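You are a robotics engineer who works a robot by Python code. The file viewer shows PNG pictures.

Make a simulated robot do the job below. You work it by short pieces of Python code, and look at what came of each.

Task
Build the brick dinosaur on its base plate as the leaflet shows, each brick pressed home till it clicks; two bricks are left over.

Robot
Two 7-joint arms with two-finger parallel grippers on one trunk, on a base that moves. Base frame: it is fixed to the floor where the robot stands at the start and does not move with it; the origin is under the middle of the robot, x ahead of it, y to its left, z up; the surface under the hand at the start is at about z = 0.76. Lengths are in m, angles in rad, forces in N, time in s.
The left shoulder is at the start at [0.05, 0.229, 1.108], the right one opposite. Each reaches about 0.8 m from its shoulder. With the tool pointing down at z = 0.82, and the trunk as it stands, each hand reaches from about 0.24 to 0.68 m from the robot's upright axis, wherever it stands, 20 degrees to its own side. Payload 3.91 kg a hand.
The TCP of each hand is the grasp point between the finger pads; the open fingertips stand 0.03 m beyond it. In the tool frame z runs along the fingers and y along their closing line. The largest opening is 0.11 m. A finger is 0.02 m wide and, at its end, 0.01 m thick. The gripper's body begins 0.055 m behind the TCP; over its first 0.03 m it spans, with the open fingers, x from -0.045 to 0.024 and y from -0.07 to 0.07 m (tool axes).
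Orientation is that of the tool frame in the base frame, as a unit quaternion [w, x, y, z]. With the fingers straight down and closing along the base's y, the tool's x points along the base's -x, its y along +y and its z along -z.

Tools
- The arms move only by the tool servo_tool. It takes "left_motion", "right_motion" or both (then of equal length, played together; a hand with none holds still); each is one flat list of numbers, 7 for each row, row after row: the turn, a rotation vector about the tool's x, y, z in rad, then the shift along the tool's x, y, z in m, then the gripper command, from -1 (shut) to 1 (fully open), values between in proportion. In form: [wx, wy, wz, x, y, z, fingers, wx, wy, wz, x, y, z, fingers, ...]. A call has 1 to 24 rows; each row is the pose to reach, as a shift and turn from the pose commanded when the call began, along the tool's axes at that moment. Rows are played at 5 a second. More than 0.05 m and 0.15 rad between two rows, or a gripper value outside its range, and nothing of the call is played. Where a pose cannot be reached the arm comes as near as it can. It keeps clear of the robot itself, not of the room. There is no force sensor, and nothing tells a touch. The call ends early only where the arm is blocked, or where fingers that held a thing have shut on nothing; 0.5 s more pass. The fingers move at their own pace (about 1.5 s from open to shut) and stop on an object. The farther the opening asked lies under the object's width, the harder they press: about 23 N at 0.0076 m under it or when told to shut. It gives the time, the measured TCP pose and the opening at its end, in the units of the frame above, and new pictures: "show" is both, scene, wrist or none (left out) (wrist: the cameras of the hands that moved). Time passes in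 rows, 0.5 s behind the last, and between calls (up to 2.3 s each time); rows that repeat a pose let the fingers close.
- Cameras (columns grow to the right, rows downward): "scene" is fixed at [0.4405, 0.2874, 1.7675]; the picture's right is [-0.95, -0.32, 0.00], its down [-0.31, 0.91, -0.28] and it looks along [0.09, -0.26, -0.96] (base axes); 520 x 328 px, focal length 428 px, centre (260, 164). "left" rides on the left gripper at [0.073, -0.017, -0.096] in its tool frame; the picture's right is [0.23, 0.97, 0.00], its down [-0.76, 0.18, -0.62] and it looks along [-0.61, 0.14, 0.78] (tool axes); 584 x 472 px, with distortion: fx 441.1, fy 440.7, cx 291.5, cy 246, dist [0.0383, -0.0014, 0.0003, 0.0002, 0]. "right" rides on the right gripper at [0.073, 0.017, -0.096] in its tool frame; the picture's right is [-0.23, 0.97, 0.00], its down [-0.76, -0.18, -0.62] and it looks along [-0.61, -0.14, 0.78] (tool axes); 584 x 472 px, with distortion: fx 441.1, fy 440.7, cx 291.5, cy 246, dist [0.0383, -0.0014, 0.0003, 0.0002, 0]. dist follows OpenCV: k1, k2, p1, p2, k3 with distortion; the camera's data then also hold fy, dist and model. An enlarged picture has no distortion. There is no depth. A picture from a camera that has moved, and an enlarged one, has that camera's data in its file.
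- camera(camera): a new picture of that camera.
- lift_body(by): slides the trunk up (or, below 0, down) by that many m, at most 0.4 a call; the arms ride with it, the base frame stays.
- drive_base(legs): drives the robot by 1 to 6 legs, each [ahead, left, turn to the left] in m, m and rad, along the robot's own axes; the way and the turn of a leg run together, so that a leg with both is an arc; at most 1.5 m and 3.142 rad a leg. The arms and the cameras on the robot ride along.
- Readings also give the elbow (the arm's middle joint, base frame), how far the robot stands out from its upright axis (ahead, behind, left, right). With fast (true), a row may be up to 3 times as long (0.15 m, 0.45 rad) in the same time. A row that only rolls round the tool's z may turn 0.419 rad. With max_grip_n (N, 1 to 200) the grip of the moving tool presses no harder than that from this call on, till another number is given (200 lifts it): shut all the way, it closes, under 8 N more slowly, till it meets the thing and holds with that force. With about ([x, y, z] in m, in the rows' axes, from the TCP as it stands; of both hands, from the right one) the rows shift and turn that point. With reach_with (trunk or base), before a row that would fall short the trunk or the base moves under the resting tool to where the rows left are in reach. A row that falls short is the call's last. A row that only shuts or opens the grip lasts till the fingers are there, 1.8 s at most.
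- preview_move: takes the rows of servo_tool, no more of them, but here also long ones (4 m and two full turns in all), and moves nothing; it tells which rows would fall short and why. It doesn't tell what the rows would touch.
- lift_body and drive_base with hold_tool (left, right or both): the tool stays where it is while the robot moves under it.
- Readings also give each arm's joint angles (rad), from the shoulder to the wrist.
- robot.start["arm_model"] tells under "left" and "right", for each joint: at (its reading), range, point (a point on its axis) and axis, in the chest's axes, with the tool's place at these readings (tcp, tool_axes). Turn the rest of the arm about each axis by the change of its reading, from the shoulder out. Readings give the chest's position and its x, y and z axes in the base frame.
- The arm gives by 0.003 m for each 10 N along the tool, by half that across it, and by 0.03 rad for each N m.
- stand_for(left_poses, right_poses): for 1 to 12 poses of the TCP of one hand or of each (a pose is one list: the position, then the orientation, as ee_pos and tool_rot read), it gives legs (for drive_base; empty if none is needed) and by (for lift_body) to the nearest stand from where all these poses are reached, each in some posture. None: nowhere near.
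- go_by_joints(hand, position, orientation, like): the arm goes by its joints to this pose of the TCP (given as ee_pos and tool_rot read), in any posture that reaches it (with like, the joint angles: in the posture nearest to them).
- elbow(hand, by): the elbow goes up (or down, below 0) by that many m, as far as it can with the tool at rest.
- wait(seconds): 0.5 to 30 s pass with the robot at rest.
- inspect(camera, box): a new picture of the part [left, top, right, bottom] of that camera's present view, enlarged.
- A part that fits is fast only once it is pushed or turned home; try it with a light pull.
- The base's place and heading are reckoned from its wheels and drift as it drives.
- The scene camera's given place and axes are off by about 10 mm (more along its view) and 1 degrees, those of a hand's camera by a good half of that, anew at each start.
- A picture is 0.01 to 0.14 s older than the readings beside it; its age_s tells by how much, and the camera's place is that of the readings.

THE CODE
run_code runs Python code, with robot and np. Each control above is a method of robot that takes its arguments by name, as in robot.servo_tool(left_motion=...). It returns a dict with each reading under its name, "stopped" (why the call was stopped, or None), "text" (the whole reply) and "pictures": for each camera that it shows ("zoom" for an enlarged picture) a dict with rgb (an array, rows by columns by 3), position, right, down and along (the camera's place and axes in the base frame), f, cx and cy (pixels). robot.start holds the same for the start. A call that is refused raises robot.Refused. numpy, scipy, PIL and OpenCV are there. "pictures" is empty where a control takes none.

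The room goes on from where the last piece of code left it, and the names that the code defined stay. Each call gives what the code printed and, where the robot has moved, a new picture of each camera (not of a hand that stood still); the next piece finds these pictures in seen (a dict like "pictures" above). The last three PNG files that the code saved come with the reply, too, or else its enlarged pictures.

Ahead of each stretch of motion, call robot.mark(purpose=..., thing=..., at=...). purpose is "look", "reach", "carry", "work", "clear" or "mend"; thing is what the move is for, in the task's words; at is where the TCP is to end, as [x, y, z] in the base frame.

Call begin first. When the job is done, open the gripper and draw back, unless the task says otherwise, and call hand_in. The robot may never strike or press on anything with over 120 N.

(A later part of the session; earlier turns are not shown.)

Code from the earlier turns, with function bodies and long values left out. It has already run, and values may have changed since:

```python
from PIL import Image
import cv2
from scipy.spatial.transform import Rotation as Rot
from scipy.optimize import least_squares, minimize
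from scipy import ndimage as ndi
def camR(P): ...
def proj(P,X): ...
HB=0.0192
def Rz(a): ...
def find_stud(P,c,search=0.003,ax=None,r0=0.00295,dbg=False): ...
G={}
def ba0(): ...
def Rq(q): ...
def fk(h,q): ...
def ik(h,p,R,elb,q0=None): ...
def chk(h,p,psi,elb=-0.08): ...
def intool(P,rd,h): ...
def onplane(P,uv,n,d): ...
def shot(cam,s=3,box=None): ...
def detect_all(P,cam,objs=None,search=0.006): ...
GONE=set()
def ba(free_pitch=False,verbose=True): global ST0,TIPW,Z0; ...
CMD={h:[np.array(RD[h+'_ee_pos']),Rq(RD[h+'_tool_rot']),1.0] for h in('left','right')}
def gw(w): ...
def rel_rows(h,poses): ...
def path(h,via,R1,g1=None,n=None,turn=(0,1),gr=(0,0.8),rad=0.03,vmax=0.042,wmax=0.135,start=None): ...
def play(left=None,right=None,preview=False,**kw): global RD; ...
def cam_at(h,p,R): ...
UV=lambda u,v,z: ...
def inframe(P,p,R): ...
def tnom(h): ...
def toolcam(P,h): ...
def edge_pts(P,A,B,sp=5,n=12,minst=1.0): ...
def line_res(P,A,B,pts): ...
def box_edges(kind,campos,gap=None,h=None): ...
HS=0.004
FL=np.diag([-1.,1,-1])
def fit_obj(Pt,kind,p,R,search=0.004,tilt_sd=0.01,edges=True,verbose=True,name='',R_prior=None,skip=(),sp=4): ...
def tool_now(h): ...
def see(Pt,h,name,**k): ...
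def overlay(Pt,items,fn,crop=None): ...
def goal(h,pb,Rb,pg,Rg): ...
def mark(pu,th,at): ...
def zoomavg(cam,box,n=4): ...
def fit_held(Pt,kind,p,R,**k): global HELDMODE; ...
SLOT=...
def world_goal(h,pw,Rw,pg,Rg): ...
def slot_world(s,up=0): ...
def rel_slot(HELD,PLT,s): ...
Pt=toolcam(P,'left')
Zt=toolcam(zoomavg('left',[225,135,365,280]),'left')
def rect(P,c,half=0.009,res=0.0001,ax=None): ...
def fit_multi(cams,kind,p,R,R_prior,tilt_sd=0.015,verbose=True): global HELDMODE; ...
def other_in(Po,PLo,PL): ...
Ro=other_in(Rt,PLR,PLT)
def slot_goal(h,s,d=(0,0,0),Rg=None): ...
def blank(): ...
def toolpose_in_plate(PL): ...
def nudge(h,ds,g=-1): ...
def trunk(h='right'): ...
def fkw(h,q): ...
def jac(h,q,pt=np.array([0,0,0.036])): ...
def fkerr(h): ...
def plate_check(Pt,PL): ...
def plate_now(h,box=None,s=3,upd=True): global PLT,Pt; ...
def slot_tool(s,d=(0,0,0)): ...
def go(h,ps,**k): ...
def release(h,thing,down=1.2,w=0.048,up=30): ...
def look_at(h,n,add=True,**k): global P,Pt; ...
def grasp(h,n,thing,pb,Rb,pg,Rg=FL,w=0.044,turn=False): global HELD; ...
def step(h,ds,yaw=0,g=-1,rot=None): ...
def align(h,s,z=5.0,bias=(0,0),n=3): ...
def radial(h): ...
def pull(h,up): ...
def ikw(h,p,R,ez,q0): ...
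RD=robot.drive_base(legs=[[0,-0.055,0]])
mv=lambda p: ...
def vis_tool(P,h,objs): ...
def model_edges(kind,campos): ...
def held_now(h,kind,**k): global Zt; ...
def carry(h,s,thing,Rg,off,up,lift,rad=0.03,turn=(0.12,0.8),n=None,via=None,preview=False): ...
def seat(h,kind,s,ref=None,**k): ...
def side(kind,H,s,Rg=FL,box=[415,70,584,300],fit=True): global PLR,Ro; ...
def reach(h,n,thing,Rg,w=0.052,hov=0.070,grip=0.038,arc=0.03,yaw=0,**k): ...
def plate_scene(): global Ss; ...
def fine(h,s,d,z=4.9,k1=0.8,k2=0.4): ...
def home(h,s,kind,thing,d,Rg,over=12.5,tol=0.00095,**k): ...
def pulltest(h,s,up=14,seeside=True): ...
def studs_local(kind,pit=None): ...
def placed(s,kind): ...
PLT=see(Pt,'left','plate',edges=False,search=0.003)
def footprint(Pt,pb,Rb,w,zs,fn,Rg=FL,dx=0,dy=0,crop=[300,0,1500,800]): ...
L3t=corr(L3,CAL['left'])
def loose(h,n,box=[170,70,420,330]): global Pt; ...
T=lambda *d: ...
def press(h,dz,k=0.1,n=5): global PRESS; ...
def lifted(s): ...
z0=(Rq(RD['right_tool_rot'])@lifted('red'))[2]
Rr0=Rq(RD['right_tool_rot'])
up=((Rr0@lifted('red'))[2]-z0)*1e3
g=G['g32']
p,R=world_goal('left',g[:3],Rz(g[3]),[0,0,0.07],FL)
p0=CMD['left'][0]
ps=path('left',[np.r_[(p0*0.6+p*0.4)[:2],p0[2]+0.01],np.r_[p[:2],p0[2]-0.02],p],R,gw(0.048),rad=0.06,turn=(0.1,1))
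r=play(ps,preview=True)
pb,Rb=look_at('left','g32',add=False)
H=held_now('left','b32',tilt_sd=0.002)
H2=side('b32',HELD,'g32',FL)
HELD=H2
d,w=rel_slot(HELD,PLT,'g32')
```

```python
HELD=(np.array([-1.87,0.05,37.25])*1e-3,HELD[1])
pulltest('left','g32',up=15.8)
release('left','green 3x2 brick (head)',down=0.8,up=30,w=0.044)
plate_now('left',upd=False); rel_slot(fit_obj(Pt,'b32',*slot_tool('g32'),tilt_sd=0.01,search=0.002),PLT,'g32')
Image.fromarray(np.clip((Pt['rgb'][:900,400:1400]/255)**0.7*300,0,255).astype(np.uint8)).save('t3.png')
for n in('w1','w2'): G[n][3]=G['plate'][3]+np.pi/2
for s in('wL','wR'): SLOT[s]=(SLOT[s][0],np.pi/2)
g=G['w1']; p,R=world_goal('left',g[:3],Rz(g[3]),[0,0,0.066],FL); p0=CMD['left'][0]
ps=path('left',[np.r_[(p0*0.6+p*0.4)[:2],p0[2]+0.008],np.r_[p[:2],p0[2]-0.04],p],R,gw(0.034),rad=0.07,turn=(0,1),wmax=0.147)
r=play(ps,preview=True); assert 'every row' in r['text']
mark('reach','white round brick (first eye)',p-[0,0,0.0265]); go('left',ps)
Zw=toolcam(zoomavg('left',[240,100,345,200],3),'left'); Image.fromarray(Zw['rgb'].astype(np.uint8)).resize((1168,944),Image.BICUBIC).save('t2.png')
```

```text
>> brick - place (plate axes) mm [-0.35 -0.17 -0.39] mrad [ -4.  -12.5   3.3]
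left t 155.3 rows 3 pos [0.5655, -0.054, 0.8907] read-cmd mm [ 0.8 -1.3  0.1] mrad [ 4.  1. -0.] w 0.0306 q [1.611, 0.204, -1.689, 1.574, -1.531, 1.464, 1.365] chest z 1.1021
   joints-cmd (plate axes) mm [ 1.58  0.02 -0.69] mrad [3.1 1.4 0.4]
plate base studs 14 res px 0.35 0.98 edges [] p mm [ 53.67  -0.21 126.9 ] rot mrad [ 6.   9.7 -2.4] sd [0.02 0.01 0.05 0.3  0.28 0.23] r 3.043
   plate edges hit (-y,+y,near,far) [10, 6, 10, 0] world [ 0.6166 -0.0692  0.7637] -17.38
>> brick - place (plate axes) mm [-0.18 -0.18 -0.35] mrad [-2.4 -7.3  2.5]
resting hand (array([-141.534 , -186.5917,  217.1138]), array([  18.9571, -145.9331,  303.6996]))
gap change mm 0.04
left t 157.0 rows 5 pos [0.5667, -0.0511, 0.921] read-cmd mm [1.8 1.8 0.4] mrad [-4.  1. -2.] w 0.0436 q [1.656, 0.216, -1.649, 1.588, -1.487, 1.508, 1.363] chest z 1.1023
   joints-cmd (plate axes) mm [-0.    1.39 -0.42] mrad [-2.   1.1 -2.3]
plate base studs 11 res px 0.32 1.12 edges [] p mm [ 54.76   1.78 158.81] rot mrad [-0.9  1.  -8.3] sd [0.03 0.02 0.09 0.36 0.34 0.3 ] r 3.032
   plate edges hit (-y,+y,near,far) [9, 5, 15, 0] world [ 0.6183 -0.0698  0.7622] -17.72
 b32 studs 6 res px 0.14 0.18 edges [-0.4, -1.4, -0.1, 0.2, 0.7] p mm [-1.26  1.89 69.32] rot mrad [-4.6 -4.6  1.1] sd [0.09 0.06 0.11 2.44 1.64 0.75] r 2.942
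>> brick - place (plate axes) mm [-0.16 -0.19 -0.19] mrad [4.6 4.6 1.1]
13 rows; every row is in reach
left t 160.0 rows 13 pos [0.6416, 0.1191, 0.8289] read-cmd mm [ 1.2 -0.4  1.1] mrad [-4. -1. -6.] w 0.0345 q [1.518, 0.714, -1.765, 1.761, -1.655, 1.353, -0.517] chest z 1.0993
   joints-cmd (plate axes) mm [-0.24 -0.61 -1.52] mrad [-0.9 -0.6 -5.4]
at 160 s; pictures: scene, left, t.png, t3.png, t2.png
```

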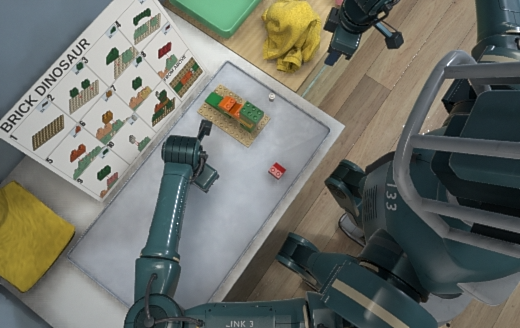

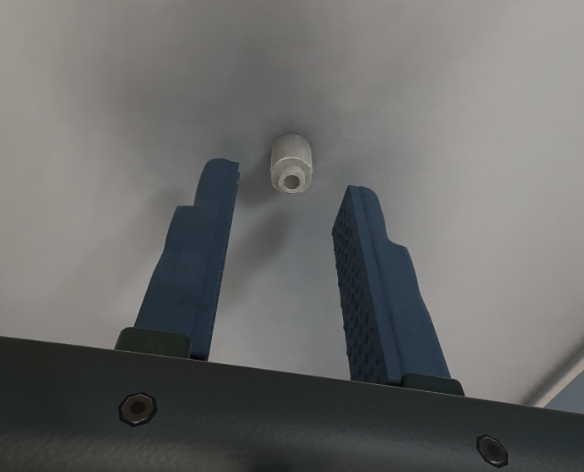

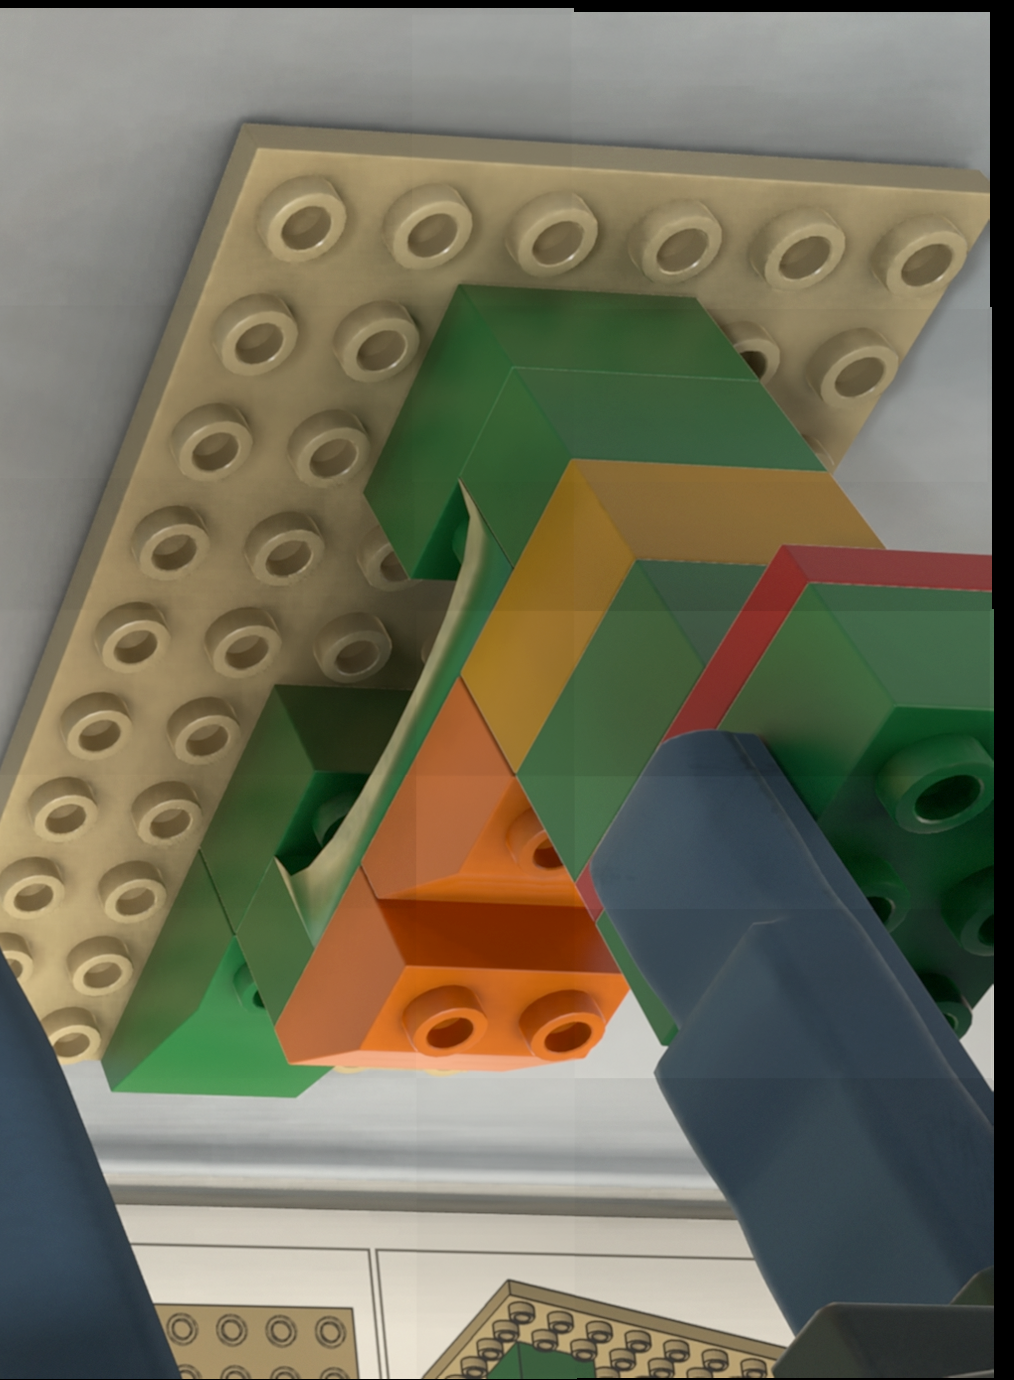

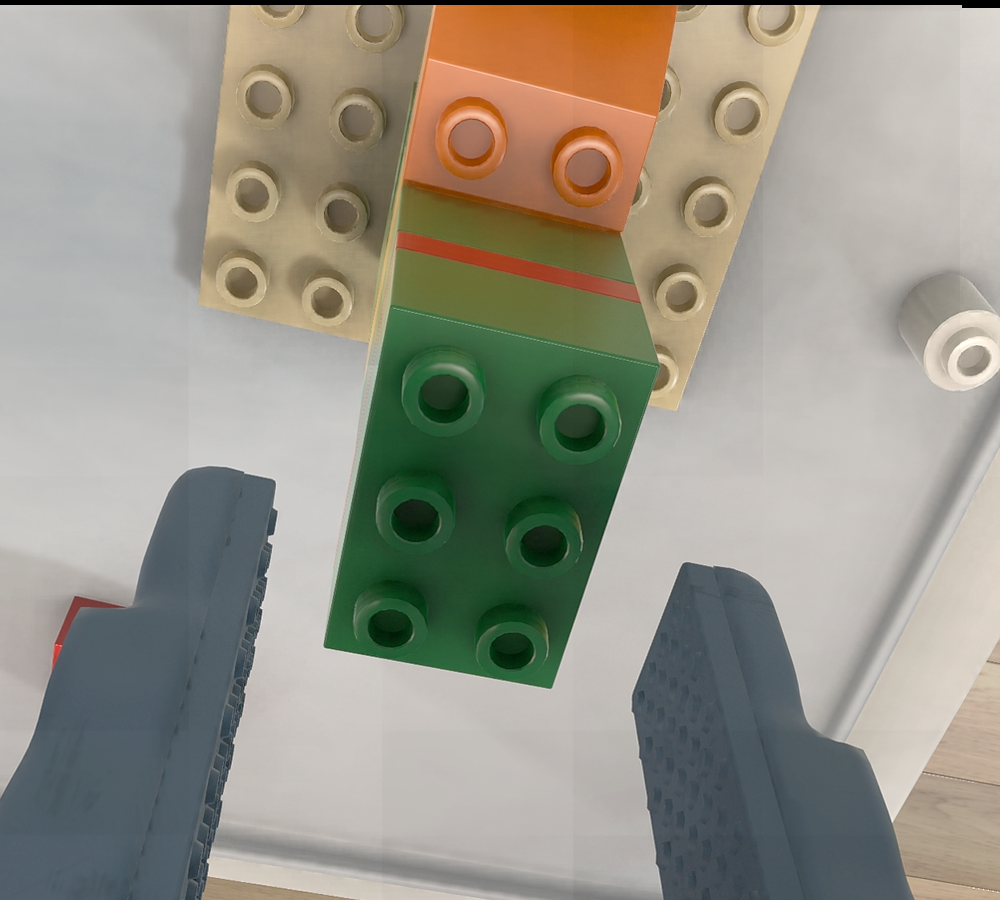

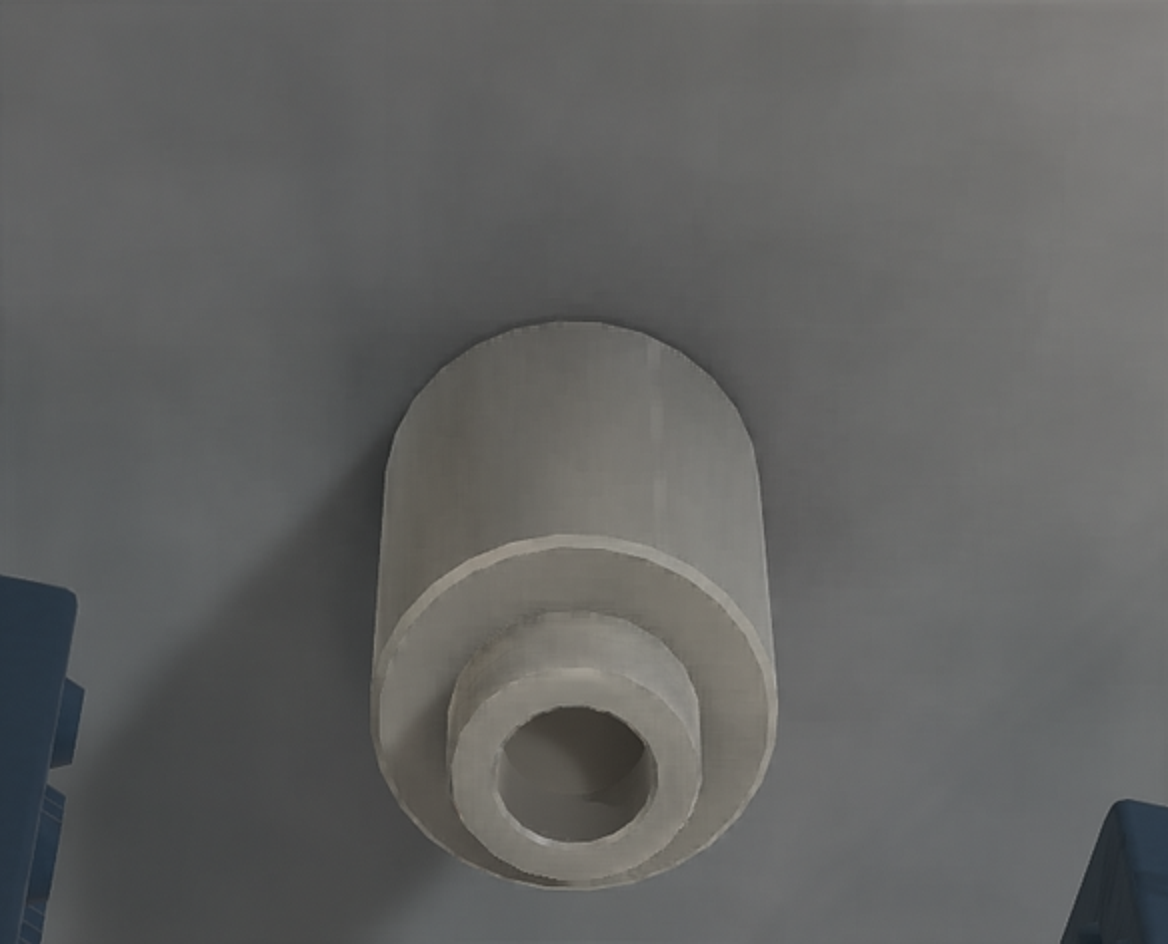

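```python
def circ_pts(Q,r,z,a0,a1,sp=0.0005,n=40):
    im=Q.setdefault('_f',Q['rgb'].astype(np.float32)); th=np.linspace(a0,a1,n); rs=r+np.arange(-sp-0.0003,sp+0.00031,0.00002); out=[]
    for t in th:
        tt=t+np.linspace(-0.03,0.03,5); X=np.stack([np.outer(rs,np.cos(tt)),np.outer(rs,np.sin(tt)),np.full((len(rs),5),z)],-1); uv=proj(Q,X)
        pr=np.stack([ndi.map_coordinates(im[...,k_],[uv[...,1],uv[...,0]],order=1).mean(1) for k_ in range(3)],1)
        g=np.linalg.norm(ndi.gaussian_filter1d(pr,4,axis=0,order=1,mode='nearest'),axis=1); j=g[15:-15].argmax()+15
        if 15<j<len(rs)-16 and g[j]>0.4: out.append(uv[j,2])
    return np.array(out).reshape(-1,2)
def rad_on(Q,uv,z):
    d=np.c_[(uv[:,0]-Q['cx'])/Q['f'],(uv[:,1]-Q['cy'])/Q['f'],np.ones(len(uv))]@camR(Q).T
    X=Q['position']+d*((z-Q['position'][2])/d[:,2])[:,None]; return np.hypot(X[:,0],X[:,1])
RC=[0.00778,0.00778]
def fit_cyl(Pt,p,R,z_sd=0.002,y_prior=None,free_r=False,top=(-1.5,1.5),bot=(-1.3,1.3),fn=None,tilt_sd=0.002):
    p=np.array(p,float); pz=p.copy(); S=np.array([0,0,HB+HS]); R0_=R; rc=list(RC)
    d=find_stud(Pt,p+R@S,0.005,ax=R); p=d['X']-R@S; Pt.setdefault('_f',Pt['rgb'].astype(np.float32))
    for it in range(3):
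        Q=inframe(Pt,p,R); az=np.arctan2(Q['position'][1],Q['position'][0]); sp=0.0005 if it==0 else 0.00025
        A=circ_pts(Q,rc[0],0.01895,az+np.pi+top[0],az+np.pi+top[1],sp); B=circ_pts(Q,rc[1],0.00025,az+bot[0],az+bot[1],sp)
        def fun(x):
            R2=R@Rot.from_rotvec([x[5],x[6],0]).as_matrix(); Q=inframe(Pt,p+x[:3],R2)
            return np.r_[(proj(Q,S)-d['uv'])*np.linalg.norm(Q['position'])/Pt['f']/0.00003,(rad_on(Q,A,0.01895)-x[3])/0.00008,(rad_on(Q,B,0.00025)-x[4])/0.00008,
                (x[3:5]-RC)/(0.001 if free_r else 2e-6),(p+x[:3]-pz)@R[:,2]/z_sd,0 if y_prior is None else (p[1]+x[1]-y_prior)/0.00007,Rot.from_matrix(R0_.T@R2).as_rotvec()[:2]/tilt_sd]
        def rob(x):
            r=fun(x); m=slice(2,2+len(A)+len(B)); r[m]=np.sign(r[m])*np.sqrt(np.log1p(r[m]**2)); return r
        f=least_squares(rob,np.r_[0,0,0,rc,0,0],x_scale=1e-3,method='lm'); p=p+f.x[:3]; rc=list(f.x[3:5]); R=R@Rot.from_rotvec([f.x[5],f.x[6],0]).as_matrix()
    sd=np.sqrt(np.diag(np.linalg.inv(f.jac.T@f.jac)))
    print('cyl p',(p*1e3).round(2),'sd',(sd[:3]*1e3).round(2),'r',(f.x[3:5]*1e3).round(3),'hole',round(d['r']*1e3,3),'n',len(A),len(B),'tilt',(Rot.from_matrix(R0_.T@R).as_rotvec()*1e3).round(1),'res',f.fun[:2].round(1),np.median(np.abs(f.fun)).round(2))
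    if fn:
        Q=inframe(Pt,p,R); im=cv2.resize(np.clip((Pt['rgb']/255)**0.7*300,0,255).astype(np.uint8),None,fx=2,fy=2,interpolation=cv2.INTER_CUBIC); th=np.linspace(0,2*np.pi,48)
        for r_,z in((rc[0],.01895),(rc[1],.00025),(.00295,.0232)):
            for uv in proj(Q,np.c_[r_*np.cos(th),r_*np.sin(th),th*0+z]): cv2.circle(im,tuple(((uv*2+0.5)*16).astype(int)),20,(255,0,255),-1,cv2.LINE_AA,4)
        Image.fromarray(im).save(fn)
    return p,R
gp=G['plate']; pw=PLT[0]+PLT[1]@(Rz(gp[3]).T@(G['w2'][:3]-gp[:3]))
fit_cyl(Pt,pw,PLT[1],z_sd=0.0001,free_r=True)
o=fit_obj(L3t,'p32',G['red'][:3],Rz(G['red'][3]),tilt_sd=0.001,edges=False); fit_cyl(L3t,np.r_[G['w2'][:2],o[0][2]],np.eye(3),z_sd=0.0001,free_r=True)
pt,Rt=tool_now('left'); g=G['w1']
fit_cyl(Zw,Rt.T@(g[:3]-pt),Rt.T@Rz(g[3]),z_sd=0.0001,free_r=True)
pb,Rb=fit_cyl(Zw,Rt.T@(g[:3]-pt),Rt.T@Rz(g[3]),z_sd=0.002,fn='t.png')
```

```text
cyl p [  3.18  94.05 159.02] sd [0.04 0.06 0.1 ] r [7.763 7.775] hole 2.968 n 40 34 tilt [-0.9 -1.4 -0. ] res [ 0.2 -0.4] 0.16
 p32 studs 4 res px 0.07 0.11 edges [] p mm [ 592.18 -149.83  762.16] rot mrad [0.1 0.1 1.3] sd [0.13 0.1  0.22 0.98 0.96 0.99] r 2.952
cyl p [ 543.08 -142.17  762.15] sd [0.04 0.05 0.1 ] r [7.765 7.753] hole 2.962 n 40 33 tilt [-0.6 -0.4  0. ] res [-0.1 -0. ] 0.13
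cyl p [-1.67  1.53 66.87] sd [0.07 0.02 0.1 ] r [7.83  7.878] hole 2.978 n 39 40 tilt [-1.3  1.  -0. ] res [-0.5 -0.7] 0.14
cyl p [-1.12  1.4  65.88] sd [0.08 0.03 0.17] r [7.78 7.78] hole 2.978 n 38 40 tilt [-1.2  0.3  0. ] res [-0.5 -0.5] 0.14
at 160 s; pictures: t.png
```

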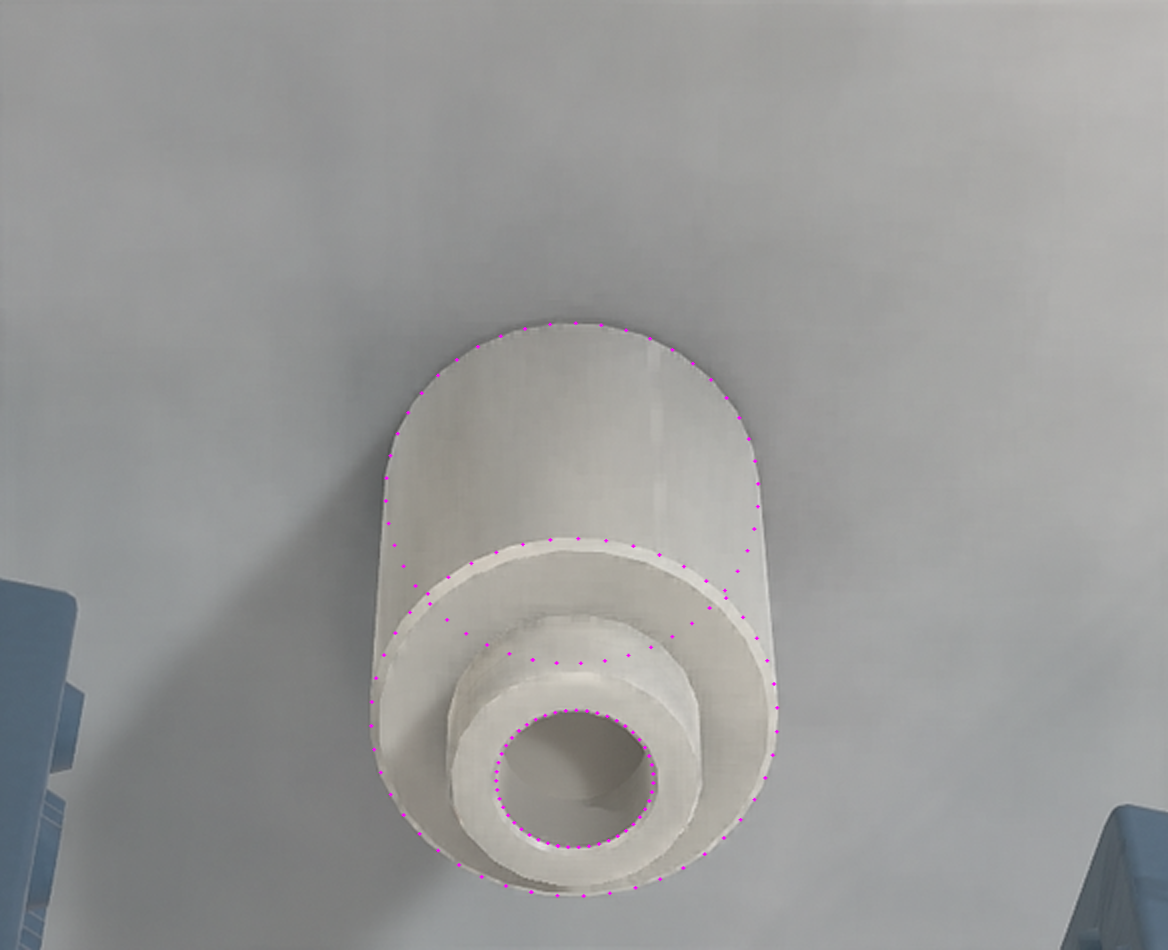

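```python
RC=[0.007765,0.007765]
def held_cyl(fn='t2.png',**k):
    global Zt
    Zt=toolcam(zoomavg('left',[240,140,350,250],3),'left'); return fit_cyl(Zt,*HELD,**{'y_prior':0.0001,'top':(-1.2,1.2),'bot':(-1.1,1.1),'fn':fn,**k})
def grasp_cyl(n,thing,pb,pg,w=0.027):
    global HELD
    p,R=CMD['left'][0]+CMD['left'][1]@(pb-np.array(pg)),CMD['left'][1]
    ps=path('left',[p],R,gw(w),n=4); ps.append((p,R,-1)); mark('reach',thing,p); go('left',ps); GONE.add(n)
    HELD=(np.array(pg,float),FL); held_cyl(y_prior=None); HELD=held_cyl()
grasp_cyl('w1','white round brick (first eye)',pb-[0,0,0.0003],[0,0,0.0395])
assert 0.013<RD['left_width']<0.0165
placed('g32','b32'); plate_scene()
carry('left','wL','white round brick (first eye)',FL,[-0.001,0.0005],0.0068,0.14,rad=0.045)
plate_now('left',upd=False); H=held_cyl(); rel_slot(HELD,PLT,'wL'); rel_slot(H,PLT,'wL')
overlay(Pt,[('base',*PLT,(0,0,255))],'t.png')
```

```text
left t 161.6 rows 5 pos [0.6412, 0.1199, 0.8019] read-cmd mm [ 1.8 -1.1  0.2] mrad [-3.  0. -4.] w 0.0147 q [1.47, 0.703, -1.784, 1.73, -1.695, 1.307, -0.522] chest z 1.0993
   joints-cmd (plate axes) mm [ 2.47 -0.19 -1.61] mrad [-1.8 -1.5 -2. ]
cyl p [ 0.53  0.22 39.53] sd [0.08 0.03 0.15] r [7.765 7.765] hole 2.961 n 38 40 tilt [-1.2  0.2 -0. ] res [-0.6 -0.4] 0.36
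cyl p [ 0.6   0.19 39.4 ] sd [0.08 0.03 0.14] r [7.765 7.765] hole 2.961 n 39 40 tilt [-1.6 -0.5  0. ] res [-0.6 -0.2] 0.36
plate by scene 39 [ 0.6193 -0.0695] -17.65 was [ 0.6185 -0.0696] -17.24
left t 164.6 rows 14 pos [0.5834, -0.0499, 0.9161] read-cmd mm [ 0.  -1.6 -0.7] mrad [-2. -1.  6.] w 0.0147 q [1.635, 0.225, -1.642, 1.541, -1.506, 1.513, -0.262] chest z 1.1036
   joints-cmd (plate axes) mm [-0.34 -1.31 -0.1 ] mrad [-3.  -0.3  4.7]
plate base studs 19 res px 0.36 1.06 edges [] p mm [  8.   -39.86 154.9 ] rot mrad [4.7 1.  0.7] sd [0.02 0.01 0.04 0.23 0.22 0.17] r 3.013
   plate edges hit (-y,+y,near,far) [0, 25, 18, 6] world [ 0.6193 -0.0696  0.7613] -17.61
Traceback (most recent call last):
  File "code97", line 15, in <module>
    plate_now('left',upd=False); H=held_cyl(); rel_slot(HELD,PLT,'wL'); rel_slot(H,PLT,'wL')
                                   ~~~~~~~~^^
  File "code97", line 5, in held_cyl
    Zt=toolcam(zoomavg('left',[240,140,350,250],3),'left'); return fit_cyl(Zt,*HELD,**{'y_prior':0.0001,'top':(-1.2,1.2),'bot':(-1.1,1.1),'fn':fn,**k})
                                                                   ~~~~~~~^^^^^^^^^^^^^^^^^^^^^^^^^^^^^^^^^^^^^^^^^^^^^^^^^^^^^^^^^^^^^^^^^^^^^^^^^^^^^
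  File "code96", line 16, in fit_cyl
    d=find_stud(Pt,p+R@S,0.005,ax=R); p=d['X']-R@S; Pt.setdefault('_f',Pt['rgb'].astype(np.float32))
                                        ~^^^^^
TypeError: 'NoneType' object is not subscriptable
at 165 s; pictures: scene, left, t2.png
```

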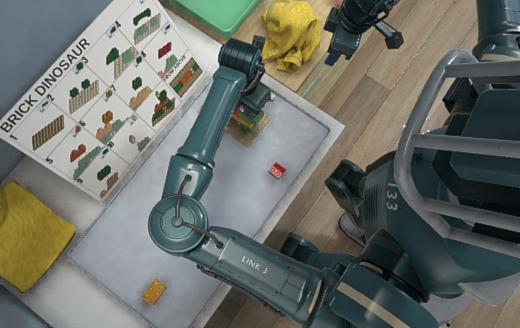

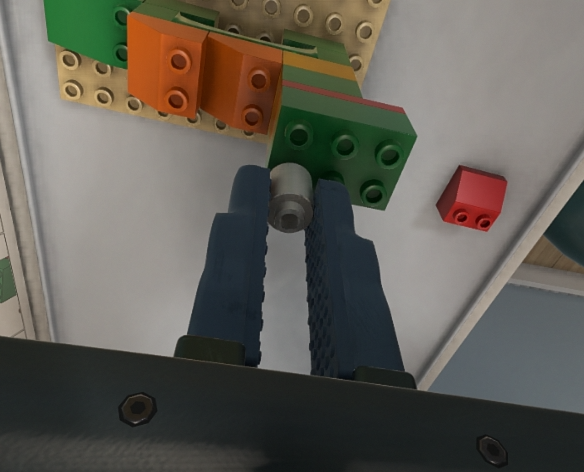

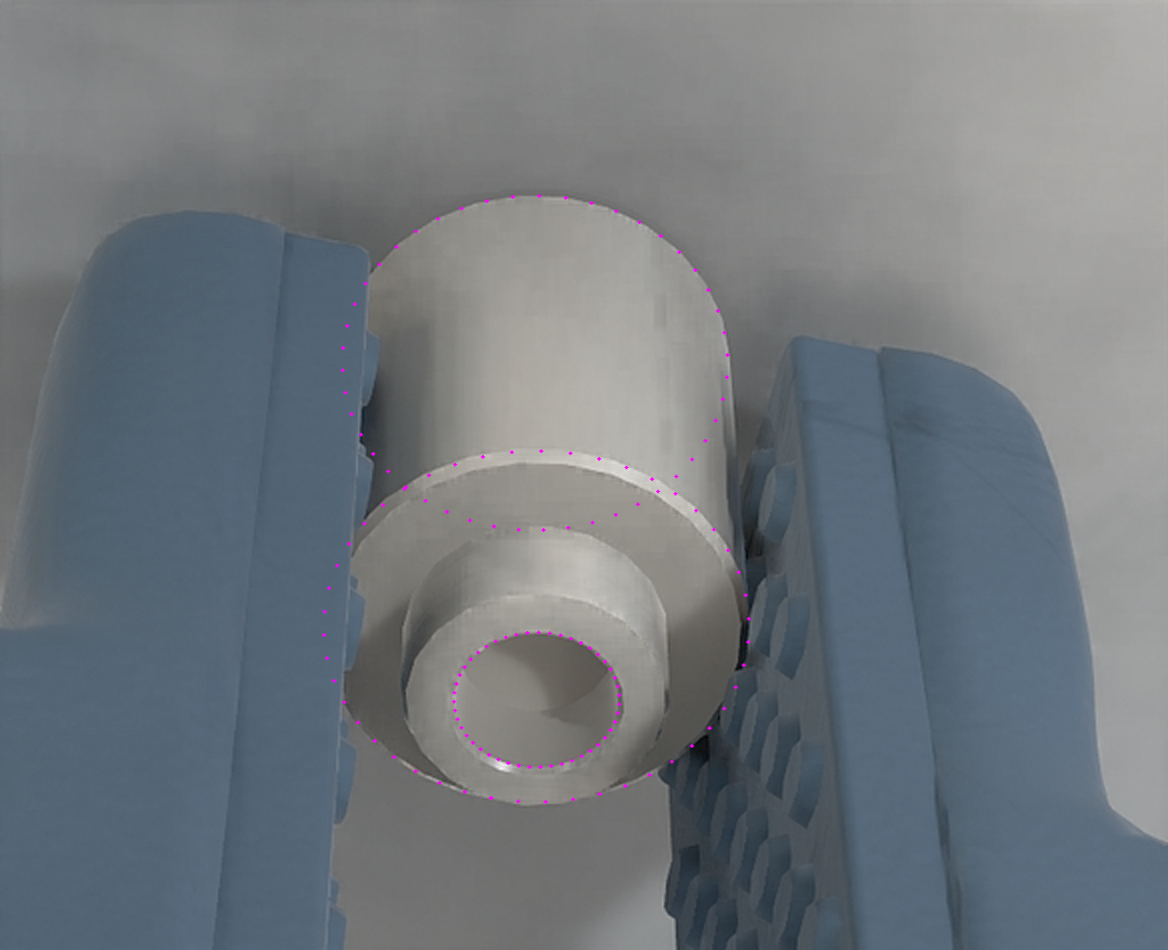

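```python
_fs=find_stud
def cyl_fit(Pt,p,R,**k):
    global find_stud
    S=np.array([0,0,HB+HS]); d=_fs(Pt,p+R@S,0.0012,ax=R)
    if d is not None:
        find_stud=lambda *a,**kk:d
        try: return fit_cyl(Pt,p,R,**k)
        finally: find_stud=_fs
    print('outline only')
    for it in range(6):
        X=p+R@S; find_stud=lambda *a,**kk:dict(X=X,uv=proj(Pt,X),r=0)
        try:
            import io,contextlib
            with contextlib.redirect_stdout(io.StringIO()) if it<5 else contextlib.nullcontext(): p,_=fit_cyl(Pt,p,R,**k)
        finally: find_stud=_fs
    return p,R
def held_cyl(fn='t2.png',**k):
    global Zt
    Zt=toolcam(zoomavg('left',[240,140,350,250],3),'left'); return cyl_fit(Zt,*HELD,**{'y_prior':0.00015,'top':(-1.2,1.2),'bot':(-1.1,1.1),'fn':fn,**k})
def head_now():
    global PLT
    plate_now('left',upd=False); o=fit_obj(Pt,'b32',*slot_tool('g32'),tilt_sd=0.0005,search=0.0015,edges=False,skip=SKIP); d,_=rel_slot(o,PLT,'g32')
    PLT=(PLT[0]+PLT[1]@d*0.7,PLT[1])
SKIP=()
head_now(); H=held_cyl(); rel_slot(HELD,PLT,'wL'); rel_slot(H,PLT,'wL')
overlay(Pt,[('base',*PLT,(0,0,255))],'t.png',[100,0,1400,800])
```

```text
plate base studs 17 res px 0.26 0.95 edges [] p mm [  7.99 -39.87 154.99] rot mrad [4.7 0.8 0.5] sd [0.02 0.01 0.04 0.22 0.23 0.17] r 3.009
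   plate edges hit (-y,+y,near,far) [0, 25, 18, 6] world [ 0.6193 -0.0696  0.7612] -17.62
 b32 studs 3 res px 0.17 0.4 edges [] p mm [ 8.28 15.88 65.17] rot mrad [ 0.   0.  -0.4] sd [0.07 0.04 0.14 0.5  0.5  1.08] r 3.001
>> brick - place (plate axes) mm [ 0.04 -0.07  0.08] mrad [-0.  -0.  -0.4]
outline only
cyl p [ 0.6   0.19 39.43] sd [0.07 0.03 0.14] r [7.765 7.765] hole 0.0 n 38 39 tilt [ 0.1  0.  -0. ] res [-0.2 -0.1] 0.16
>> brick - place (plate axes) mm [-0.41 -0.1   6.59] mrad [-5.4 -4.   5.3]
>> brick - place (plate axes) mm [-0.4  -0.1   6.56] mrad [-5.4 -4.   5.3]
at 165 s; pictures: t2.png, t.png
```

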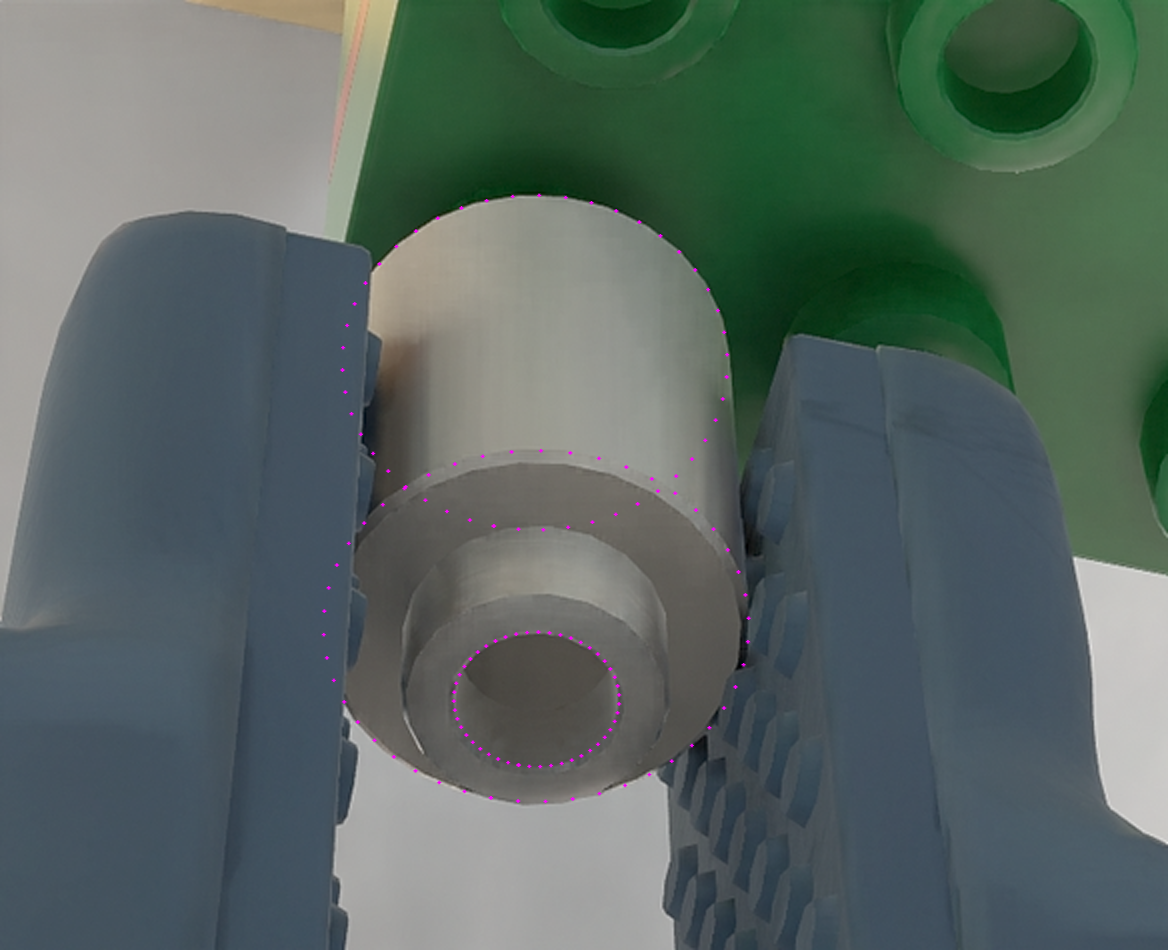

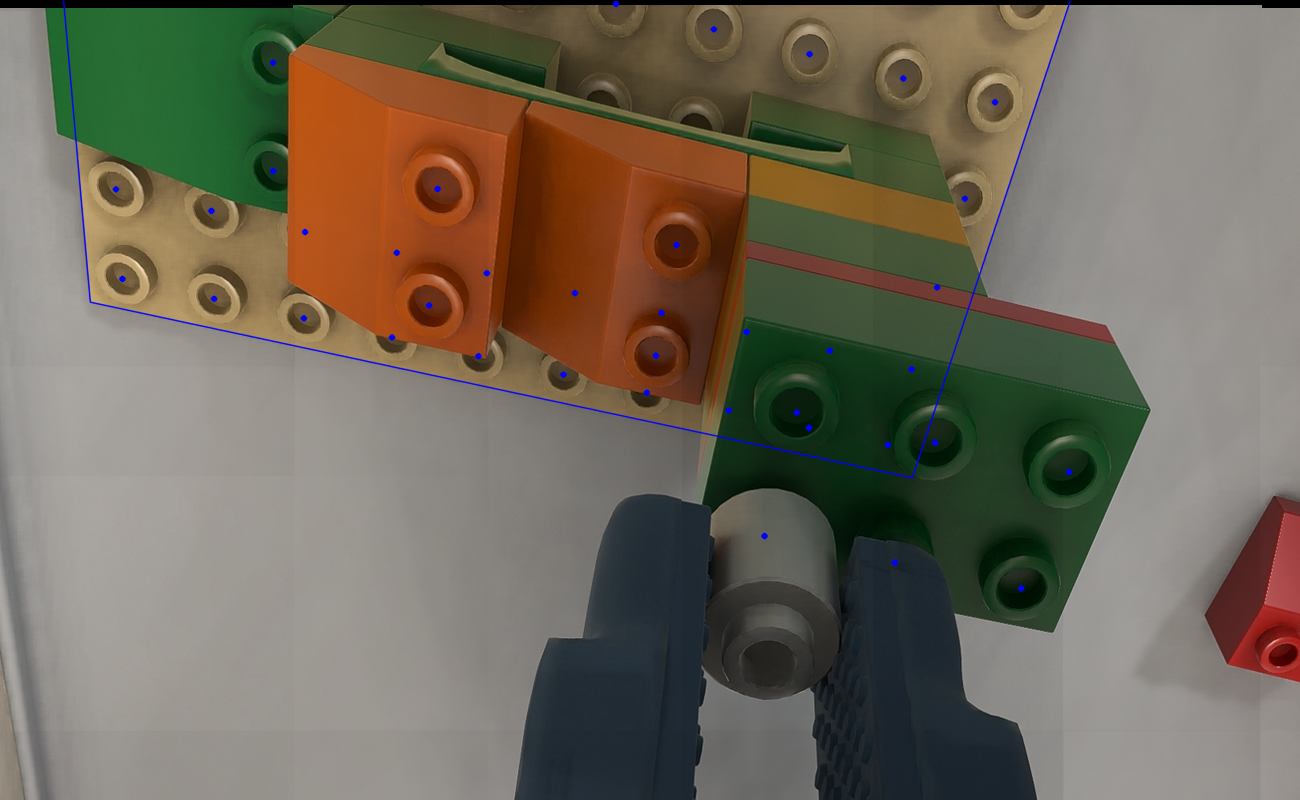

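```python
mark('work','white round brick (first eye)',CMD['left'][0]-[0,0,.0066])
go('left',step('left',[(.2,0,-1.5),(.2,0,-3.1)])); head_now(); d,w=rel_slot(HELD,PLT,'wL')
if np.linalg.norm(d[:2])<0.0008:
    press('left',3.5+6,n=4); head_now(); rel_slot(HELD,PLT,'wL'); H=held_cyl(tilt_sd=0.01); rel_slot(H,PLT,'wL'); side('cyl',H,'wL',fit=False)
else: blank()
```

```text
left t 165.4 rows 2 pos [0.5845, -0.0497, 0.9142] read-cmd mm [ 0.9 -1.3  0.5] mrad [-2. -1.  4.] w 0.0147 q [1.632, 0.223, -1.644, 1.538, -1.51, 1.51, -0.262] chest z 1.1037
   joints-cmd (plate axes) mm [ 0.17 -1.77  1.29] mrad [-2.9 -1.7  5.6]
plate base studs 17 res px 0.4 1.15 edges [] p mm [  7.43 -39.63 152.18] rot mrad [ 4.4  0.5 -0.6] sd [0.02 0.01 0.04 0.22 0.23 0.18] r 3.011
   plate edges hit (-y,+y,near,far) [0, 24, 21, 6] world [ 0.6203 -0.0689  0.7621] -17.68
 b32 studs 4 res px 0.41 0.87 edges [] p mm [ 7.9  16.06 62.02] rot mrad [-0.2 -0.  -0.6] sd [0.06 0.04 0.13 0.5  0.5  0.86] r 3.007
>> brick - place (plate axes) mm [ 0.13 -0.23  0.44] mrad [ 0.2  0.  -0.6]
>> brick - place (plate axes) mm [-0.18 -0.56  3.55] mrad [-5.1 -3.7  4.8]
left t 166.7 rows 4 pos [0.5824, -0.0501, 0.9086] read-cmd mm [-0.7 -2.2  4.4] mrad [-6. -2.  7.] w 0.0149 q [1.621, 0.225, -1.649, 1.541, -1.52, 1.499, -0.26] chest z 1.1036
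   joints-cmd (plate axes) mm [ 0.4  -2.1   4.64] mrad [-6.1 -1.9  6.2]
plate base studs 18 res px 0.31 1.17 edges [] p mm [  7.03 -38.97 150.14] rot mrad [1.3 4.8 5. ] sd [0.01 0.01 0.04 0.19 0.21 0.16] r 3.006
   plate edges hit (-y,+y,near,far) [0, 24, 19, 6] world [ 0.6178 -0.0693  0.7586] -17.36
 b32 studs 3 res px 0.16 0.38 edges [] p mm [ 7.53 16.26 60.08] rot mrad [ 0.   0.  -0.5] sd [0.07 0.04 0.14 0.5  0.5  1.07] r 2.989
>> brick - place (plate axes) mm [ 0.02 -0.02  0.  ] mrad [-0.  -0.  -0.5]
>> brick - place (plate axes) mm [-0.12 -0.91  1.56] mrad [ -6. -10.   2.]
outline only
cyl p [ 0.45  0.13 38.96] sd [0.41 0.06 0.5 ] r [7.765 7.765] hole 0.0 n 36 2 tilt [-8.9 -3.4 -0. ] res [-0.4  0. ] 0.41
>> brick - place (plate axes) mm [-0.06 -0.77  2.01] mrad [ -6. -10.   2.]
resting hand (array([-141.0346, -186.1244,  218.6524]), array([  23.5324, -138.6397,  305.0535]))
at 167 s; pictures: scene, left, t2.png, t.png
```

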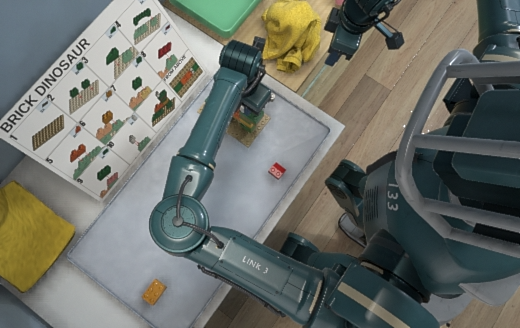

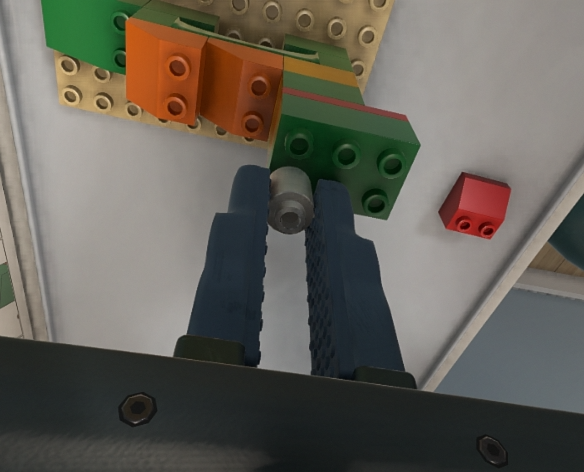

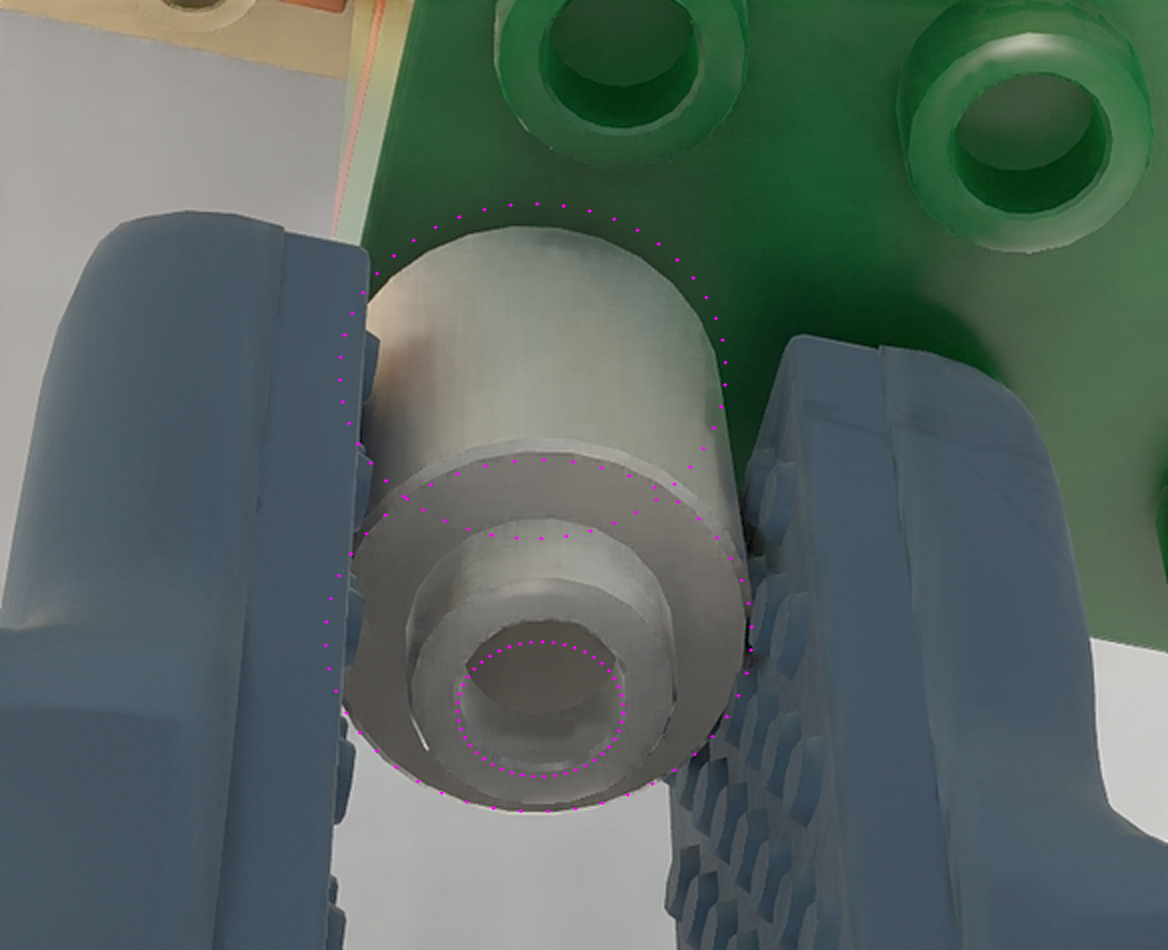

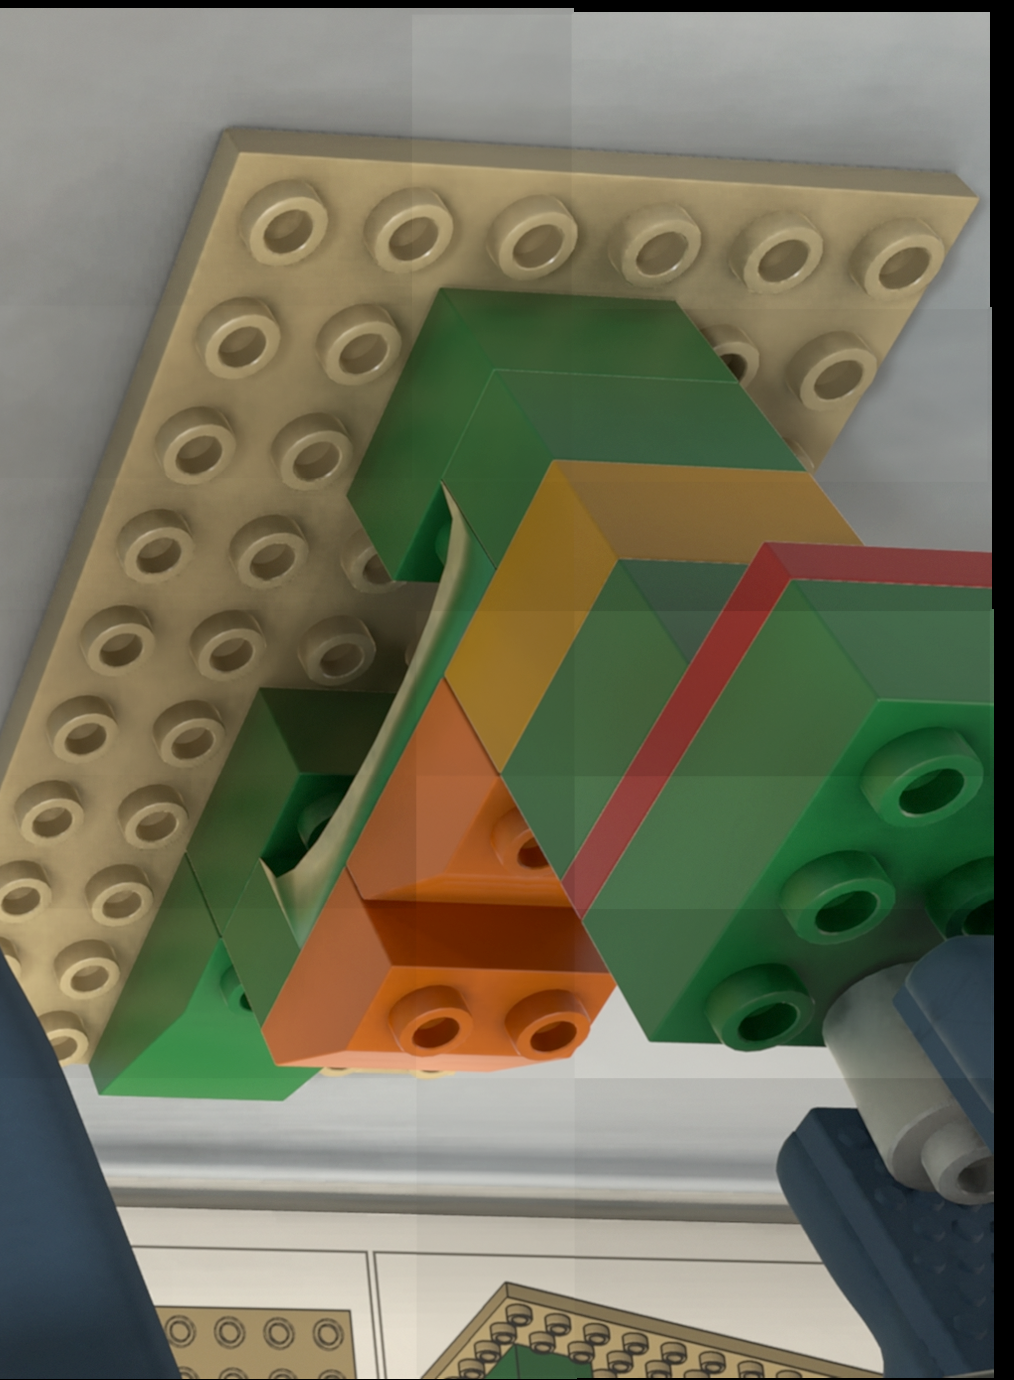

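```python
def fit_cyl2(cams,p,R,man=None,fn='t2.png',roll_sd=0.004,y_sd=0.0001,sp0=0.0004):
    def model(x): return p+x[:3],R@Rot.from_rotvec([x[3],x[4],0]).as_matrix()
    arcs=[(0.00025,0,1.1),(0.01895,0,1.1),(0.01895,np.pi,1.2)]
    x=np.zeros(5)
    for it in range(4):
        D=[]
        if it==0 and man: D=[(cams[0],z,(np.array(m)-0.5)/2) for (z,_,_),m in zip(arcs,man)]
        else:
            for C in cams:
                C.setdefault('_f',C['rgb'].astype(np.float32)); Q=inframe(C,*model(x)); az=np.arctan2(Q['position'][1],Q['position'][0])
                D+=[(C,z,circ_pts(Q,RC[0],z,az+a-b,az+a+b,sp0 if it<2 and not man else 0.00022)) for z,a,b in arcs]
        def fun(x):
            pp,RR=model(x); r=np.concatenate([(rad_on(inframe(C,pp,RR),uv,z)-RC[0])/0.00008 for C,z,uv in D])
            if it or not man: r=np.sign(r)*np.sqrt(np.log1p(r**2))
            return np.r_[r,(pp[1]-0.00015)/y_sd,x[3]/roll_sd,x[2]/0.002]
        f=least_squares(fun,x,x_scale=1e-3,method='lm'); x=f.x
    pp,RR=model(x); print('cyl p',(pp*1e3).round(2),'tilt',(Rot.from_matrix(FL@RR).as_rotvec()*1e3).round(1),'n',[len(a[2]) for a in D],'res',np.median(np.abs(f.fun)).round(2))
    ims=[]
    for C in cams:
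        Q=inframe(C,pp,RR); im=cv2.resize(np.clip((C['rgb']/255)**0.7*300,0,255).astype(np.uint8),None,fx=2,fy=2,interpolation=cv2.INTER_CUBIC); th=np.linspace(0,2*np.pi,48)
        for r_,z in((RC[0],.01895),(RC[0],.00025),(.00295,.0232)):
            for uv in proj(Q,np.c_[r_*np.cos(th),r_*np.sin(th),th*0+z]): cv2.circle(im,tuple(((uv*2+0.5)*16).astype(int)),24,(255,0,255),-1,cv2.LINE_AA,4)
        c=(proj(Q,np.array([0,0,.01]))*2).astype(int); im=cv2.copyMakeBorder(im,400,400,400,400,cv2.BORDER_CONSTANT); ims.append(im[c[1]:c[1]+800,c[0]+50:c[0]+750])
    Image.fromarray(np.hstack(ims)).save(fn); return pp,RR
man=[[(372,298),(420,258),(470,233),(530,226),(600,240),(660,275),(700,325)],[(380,510),(430,465),(490,443),(550,437),(620,450),(690,492),(730,545)],[(360,735),(420,785),(480,805),(540,811),(620,800),(690,762),(735,705)]]
H=fit_cyl2([Zt],*HELD,man=man); rel_slot(H,PLT,'wL')
H2=fit_cyl2([Zt,Ro],*H); rel_slot(H2,PLT,'wL');
```

```text
cyl p [-0.87  0.21 38.86] tilt [ -1.2 -99.8   0.1] n [37, 37, 37] res 0.24
>> brick - place (plate axes) mm [-0.15  0.56  2.1 ] mrad [93.4 -9.5  2.5]
cyl p [-0.92  0.22 38.93] tilt [  -0.8 -100.4    0.1] n [37, 37, 38, 1, 20, 10] res 0.27
>> brick - place (plate axes) mm [-0.15  0.6   2.03] mrad [93.9 -9.1  2.5]
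at 167 s; pictures: t2.png
```

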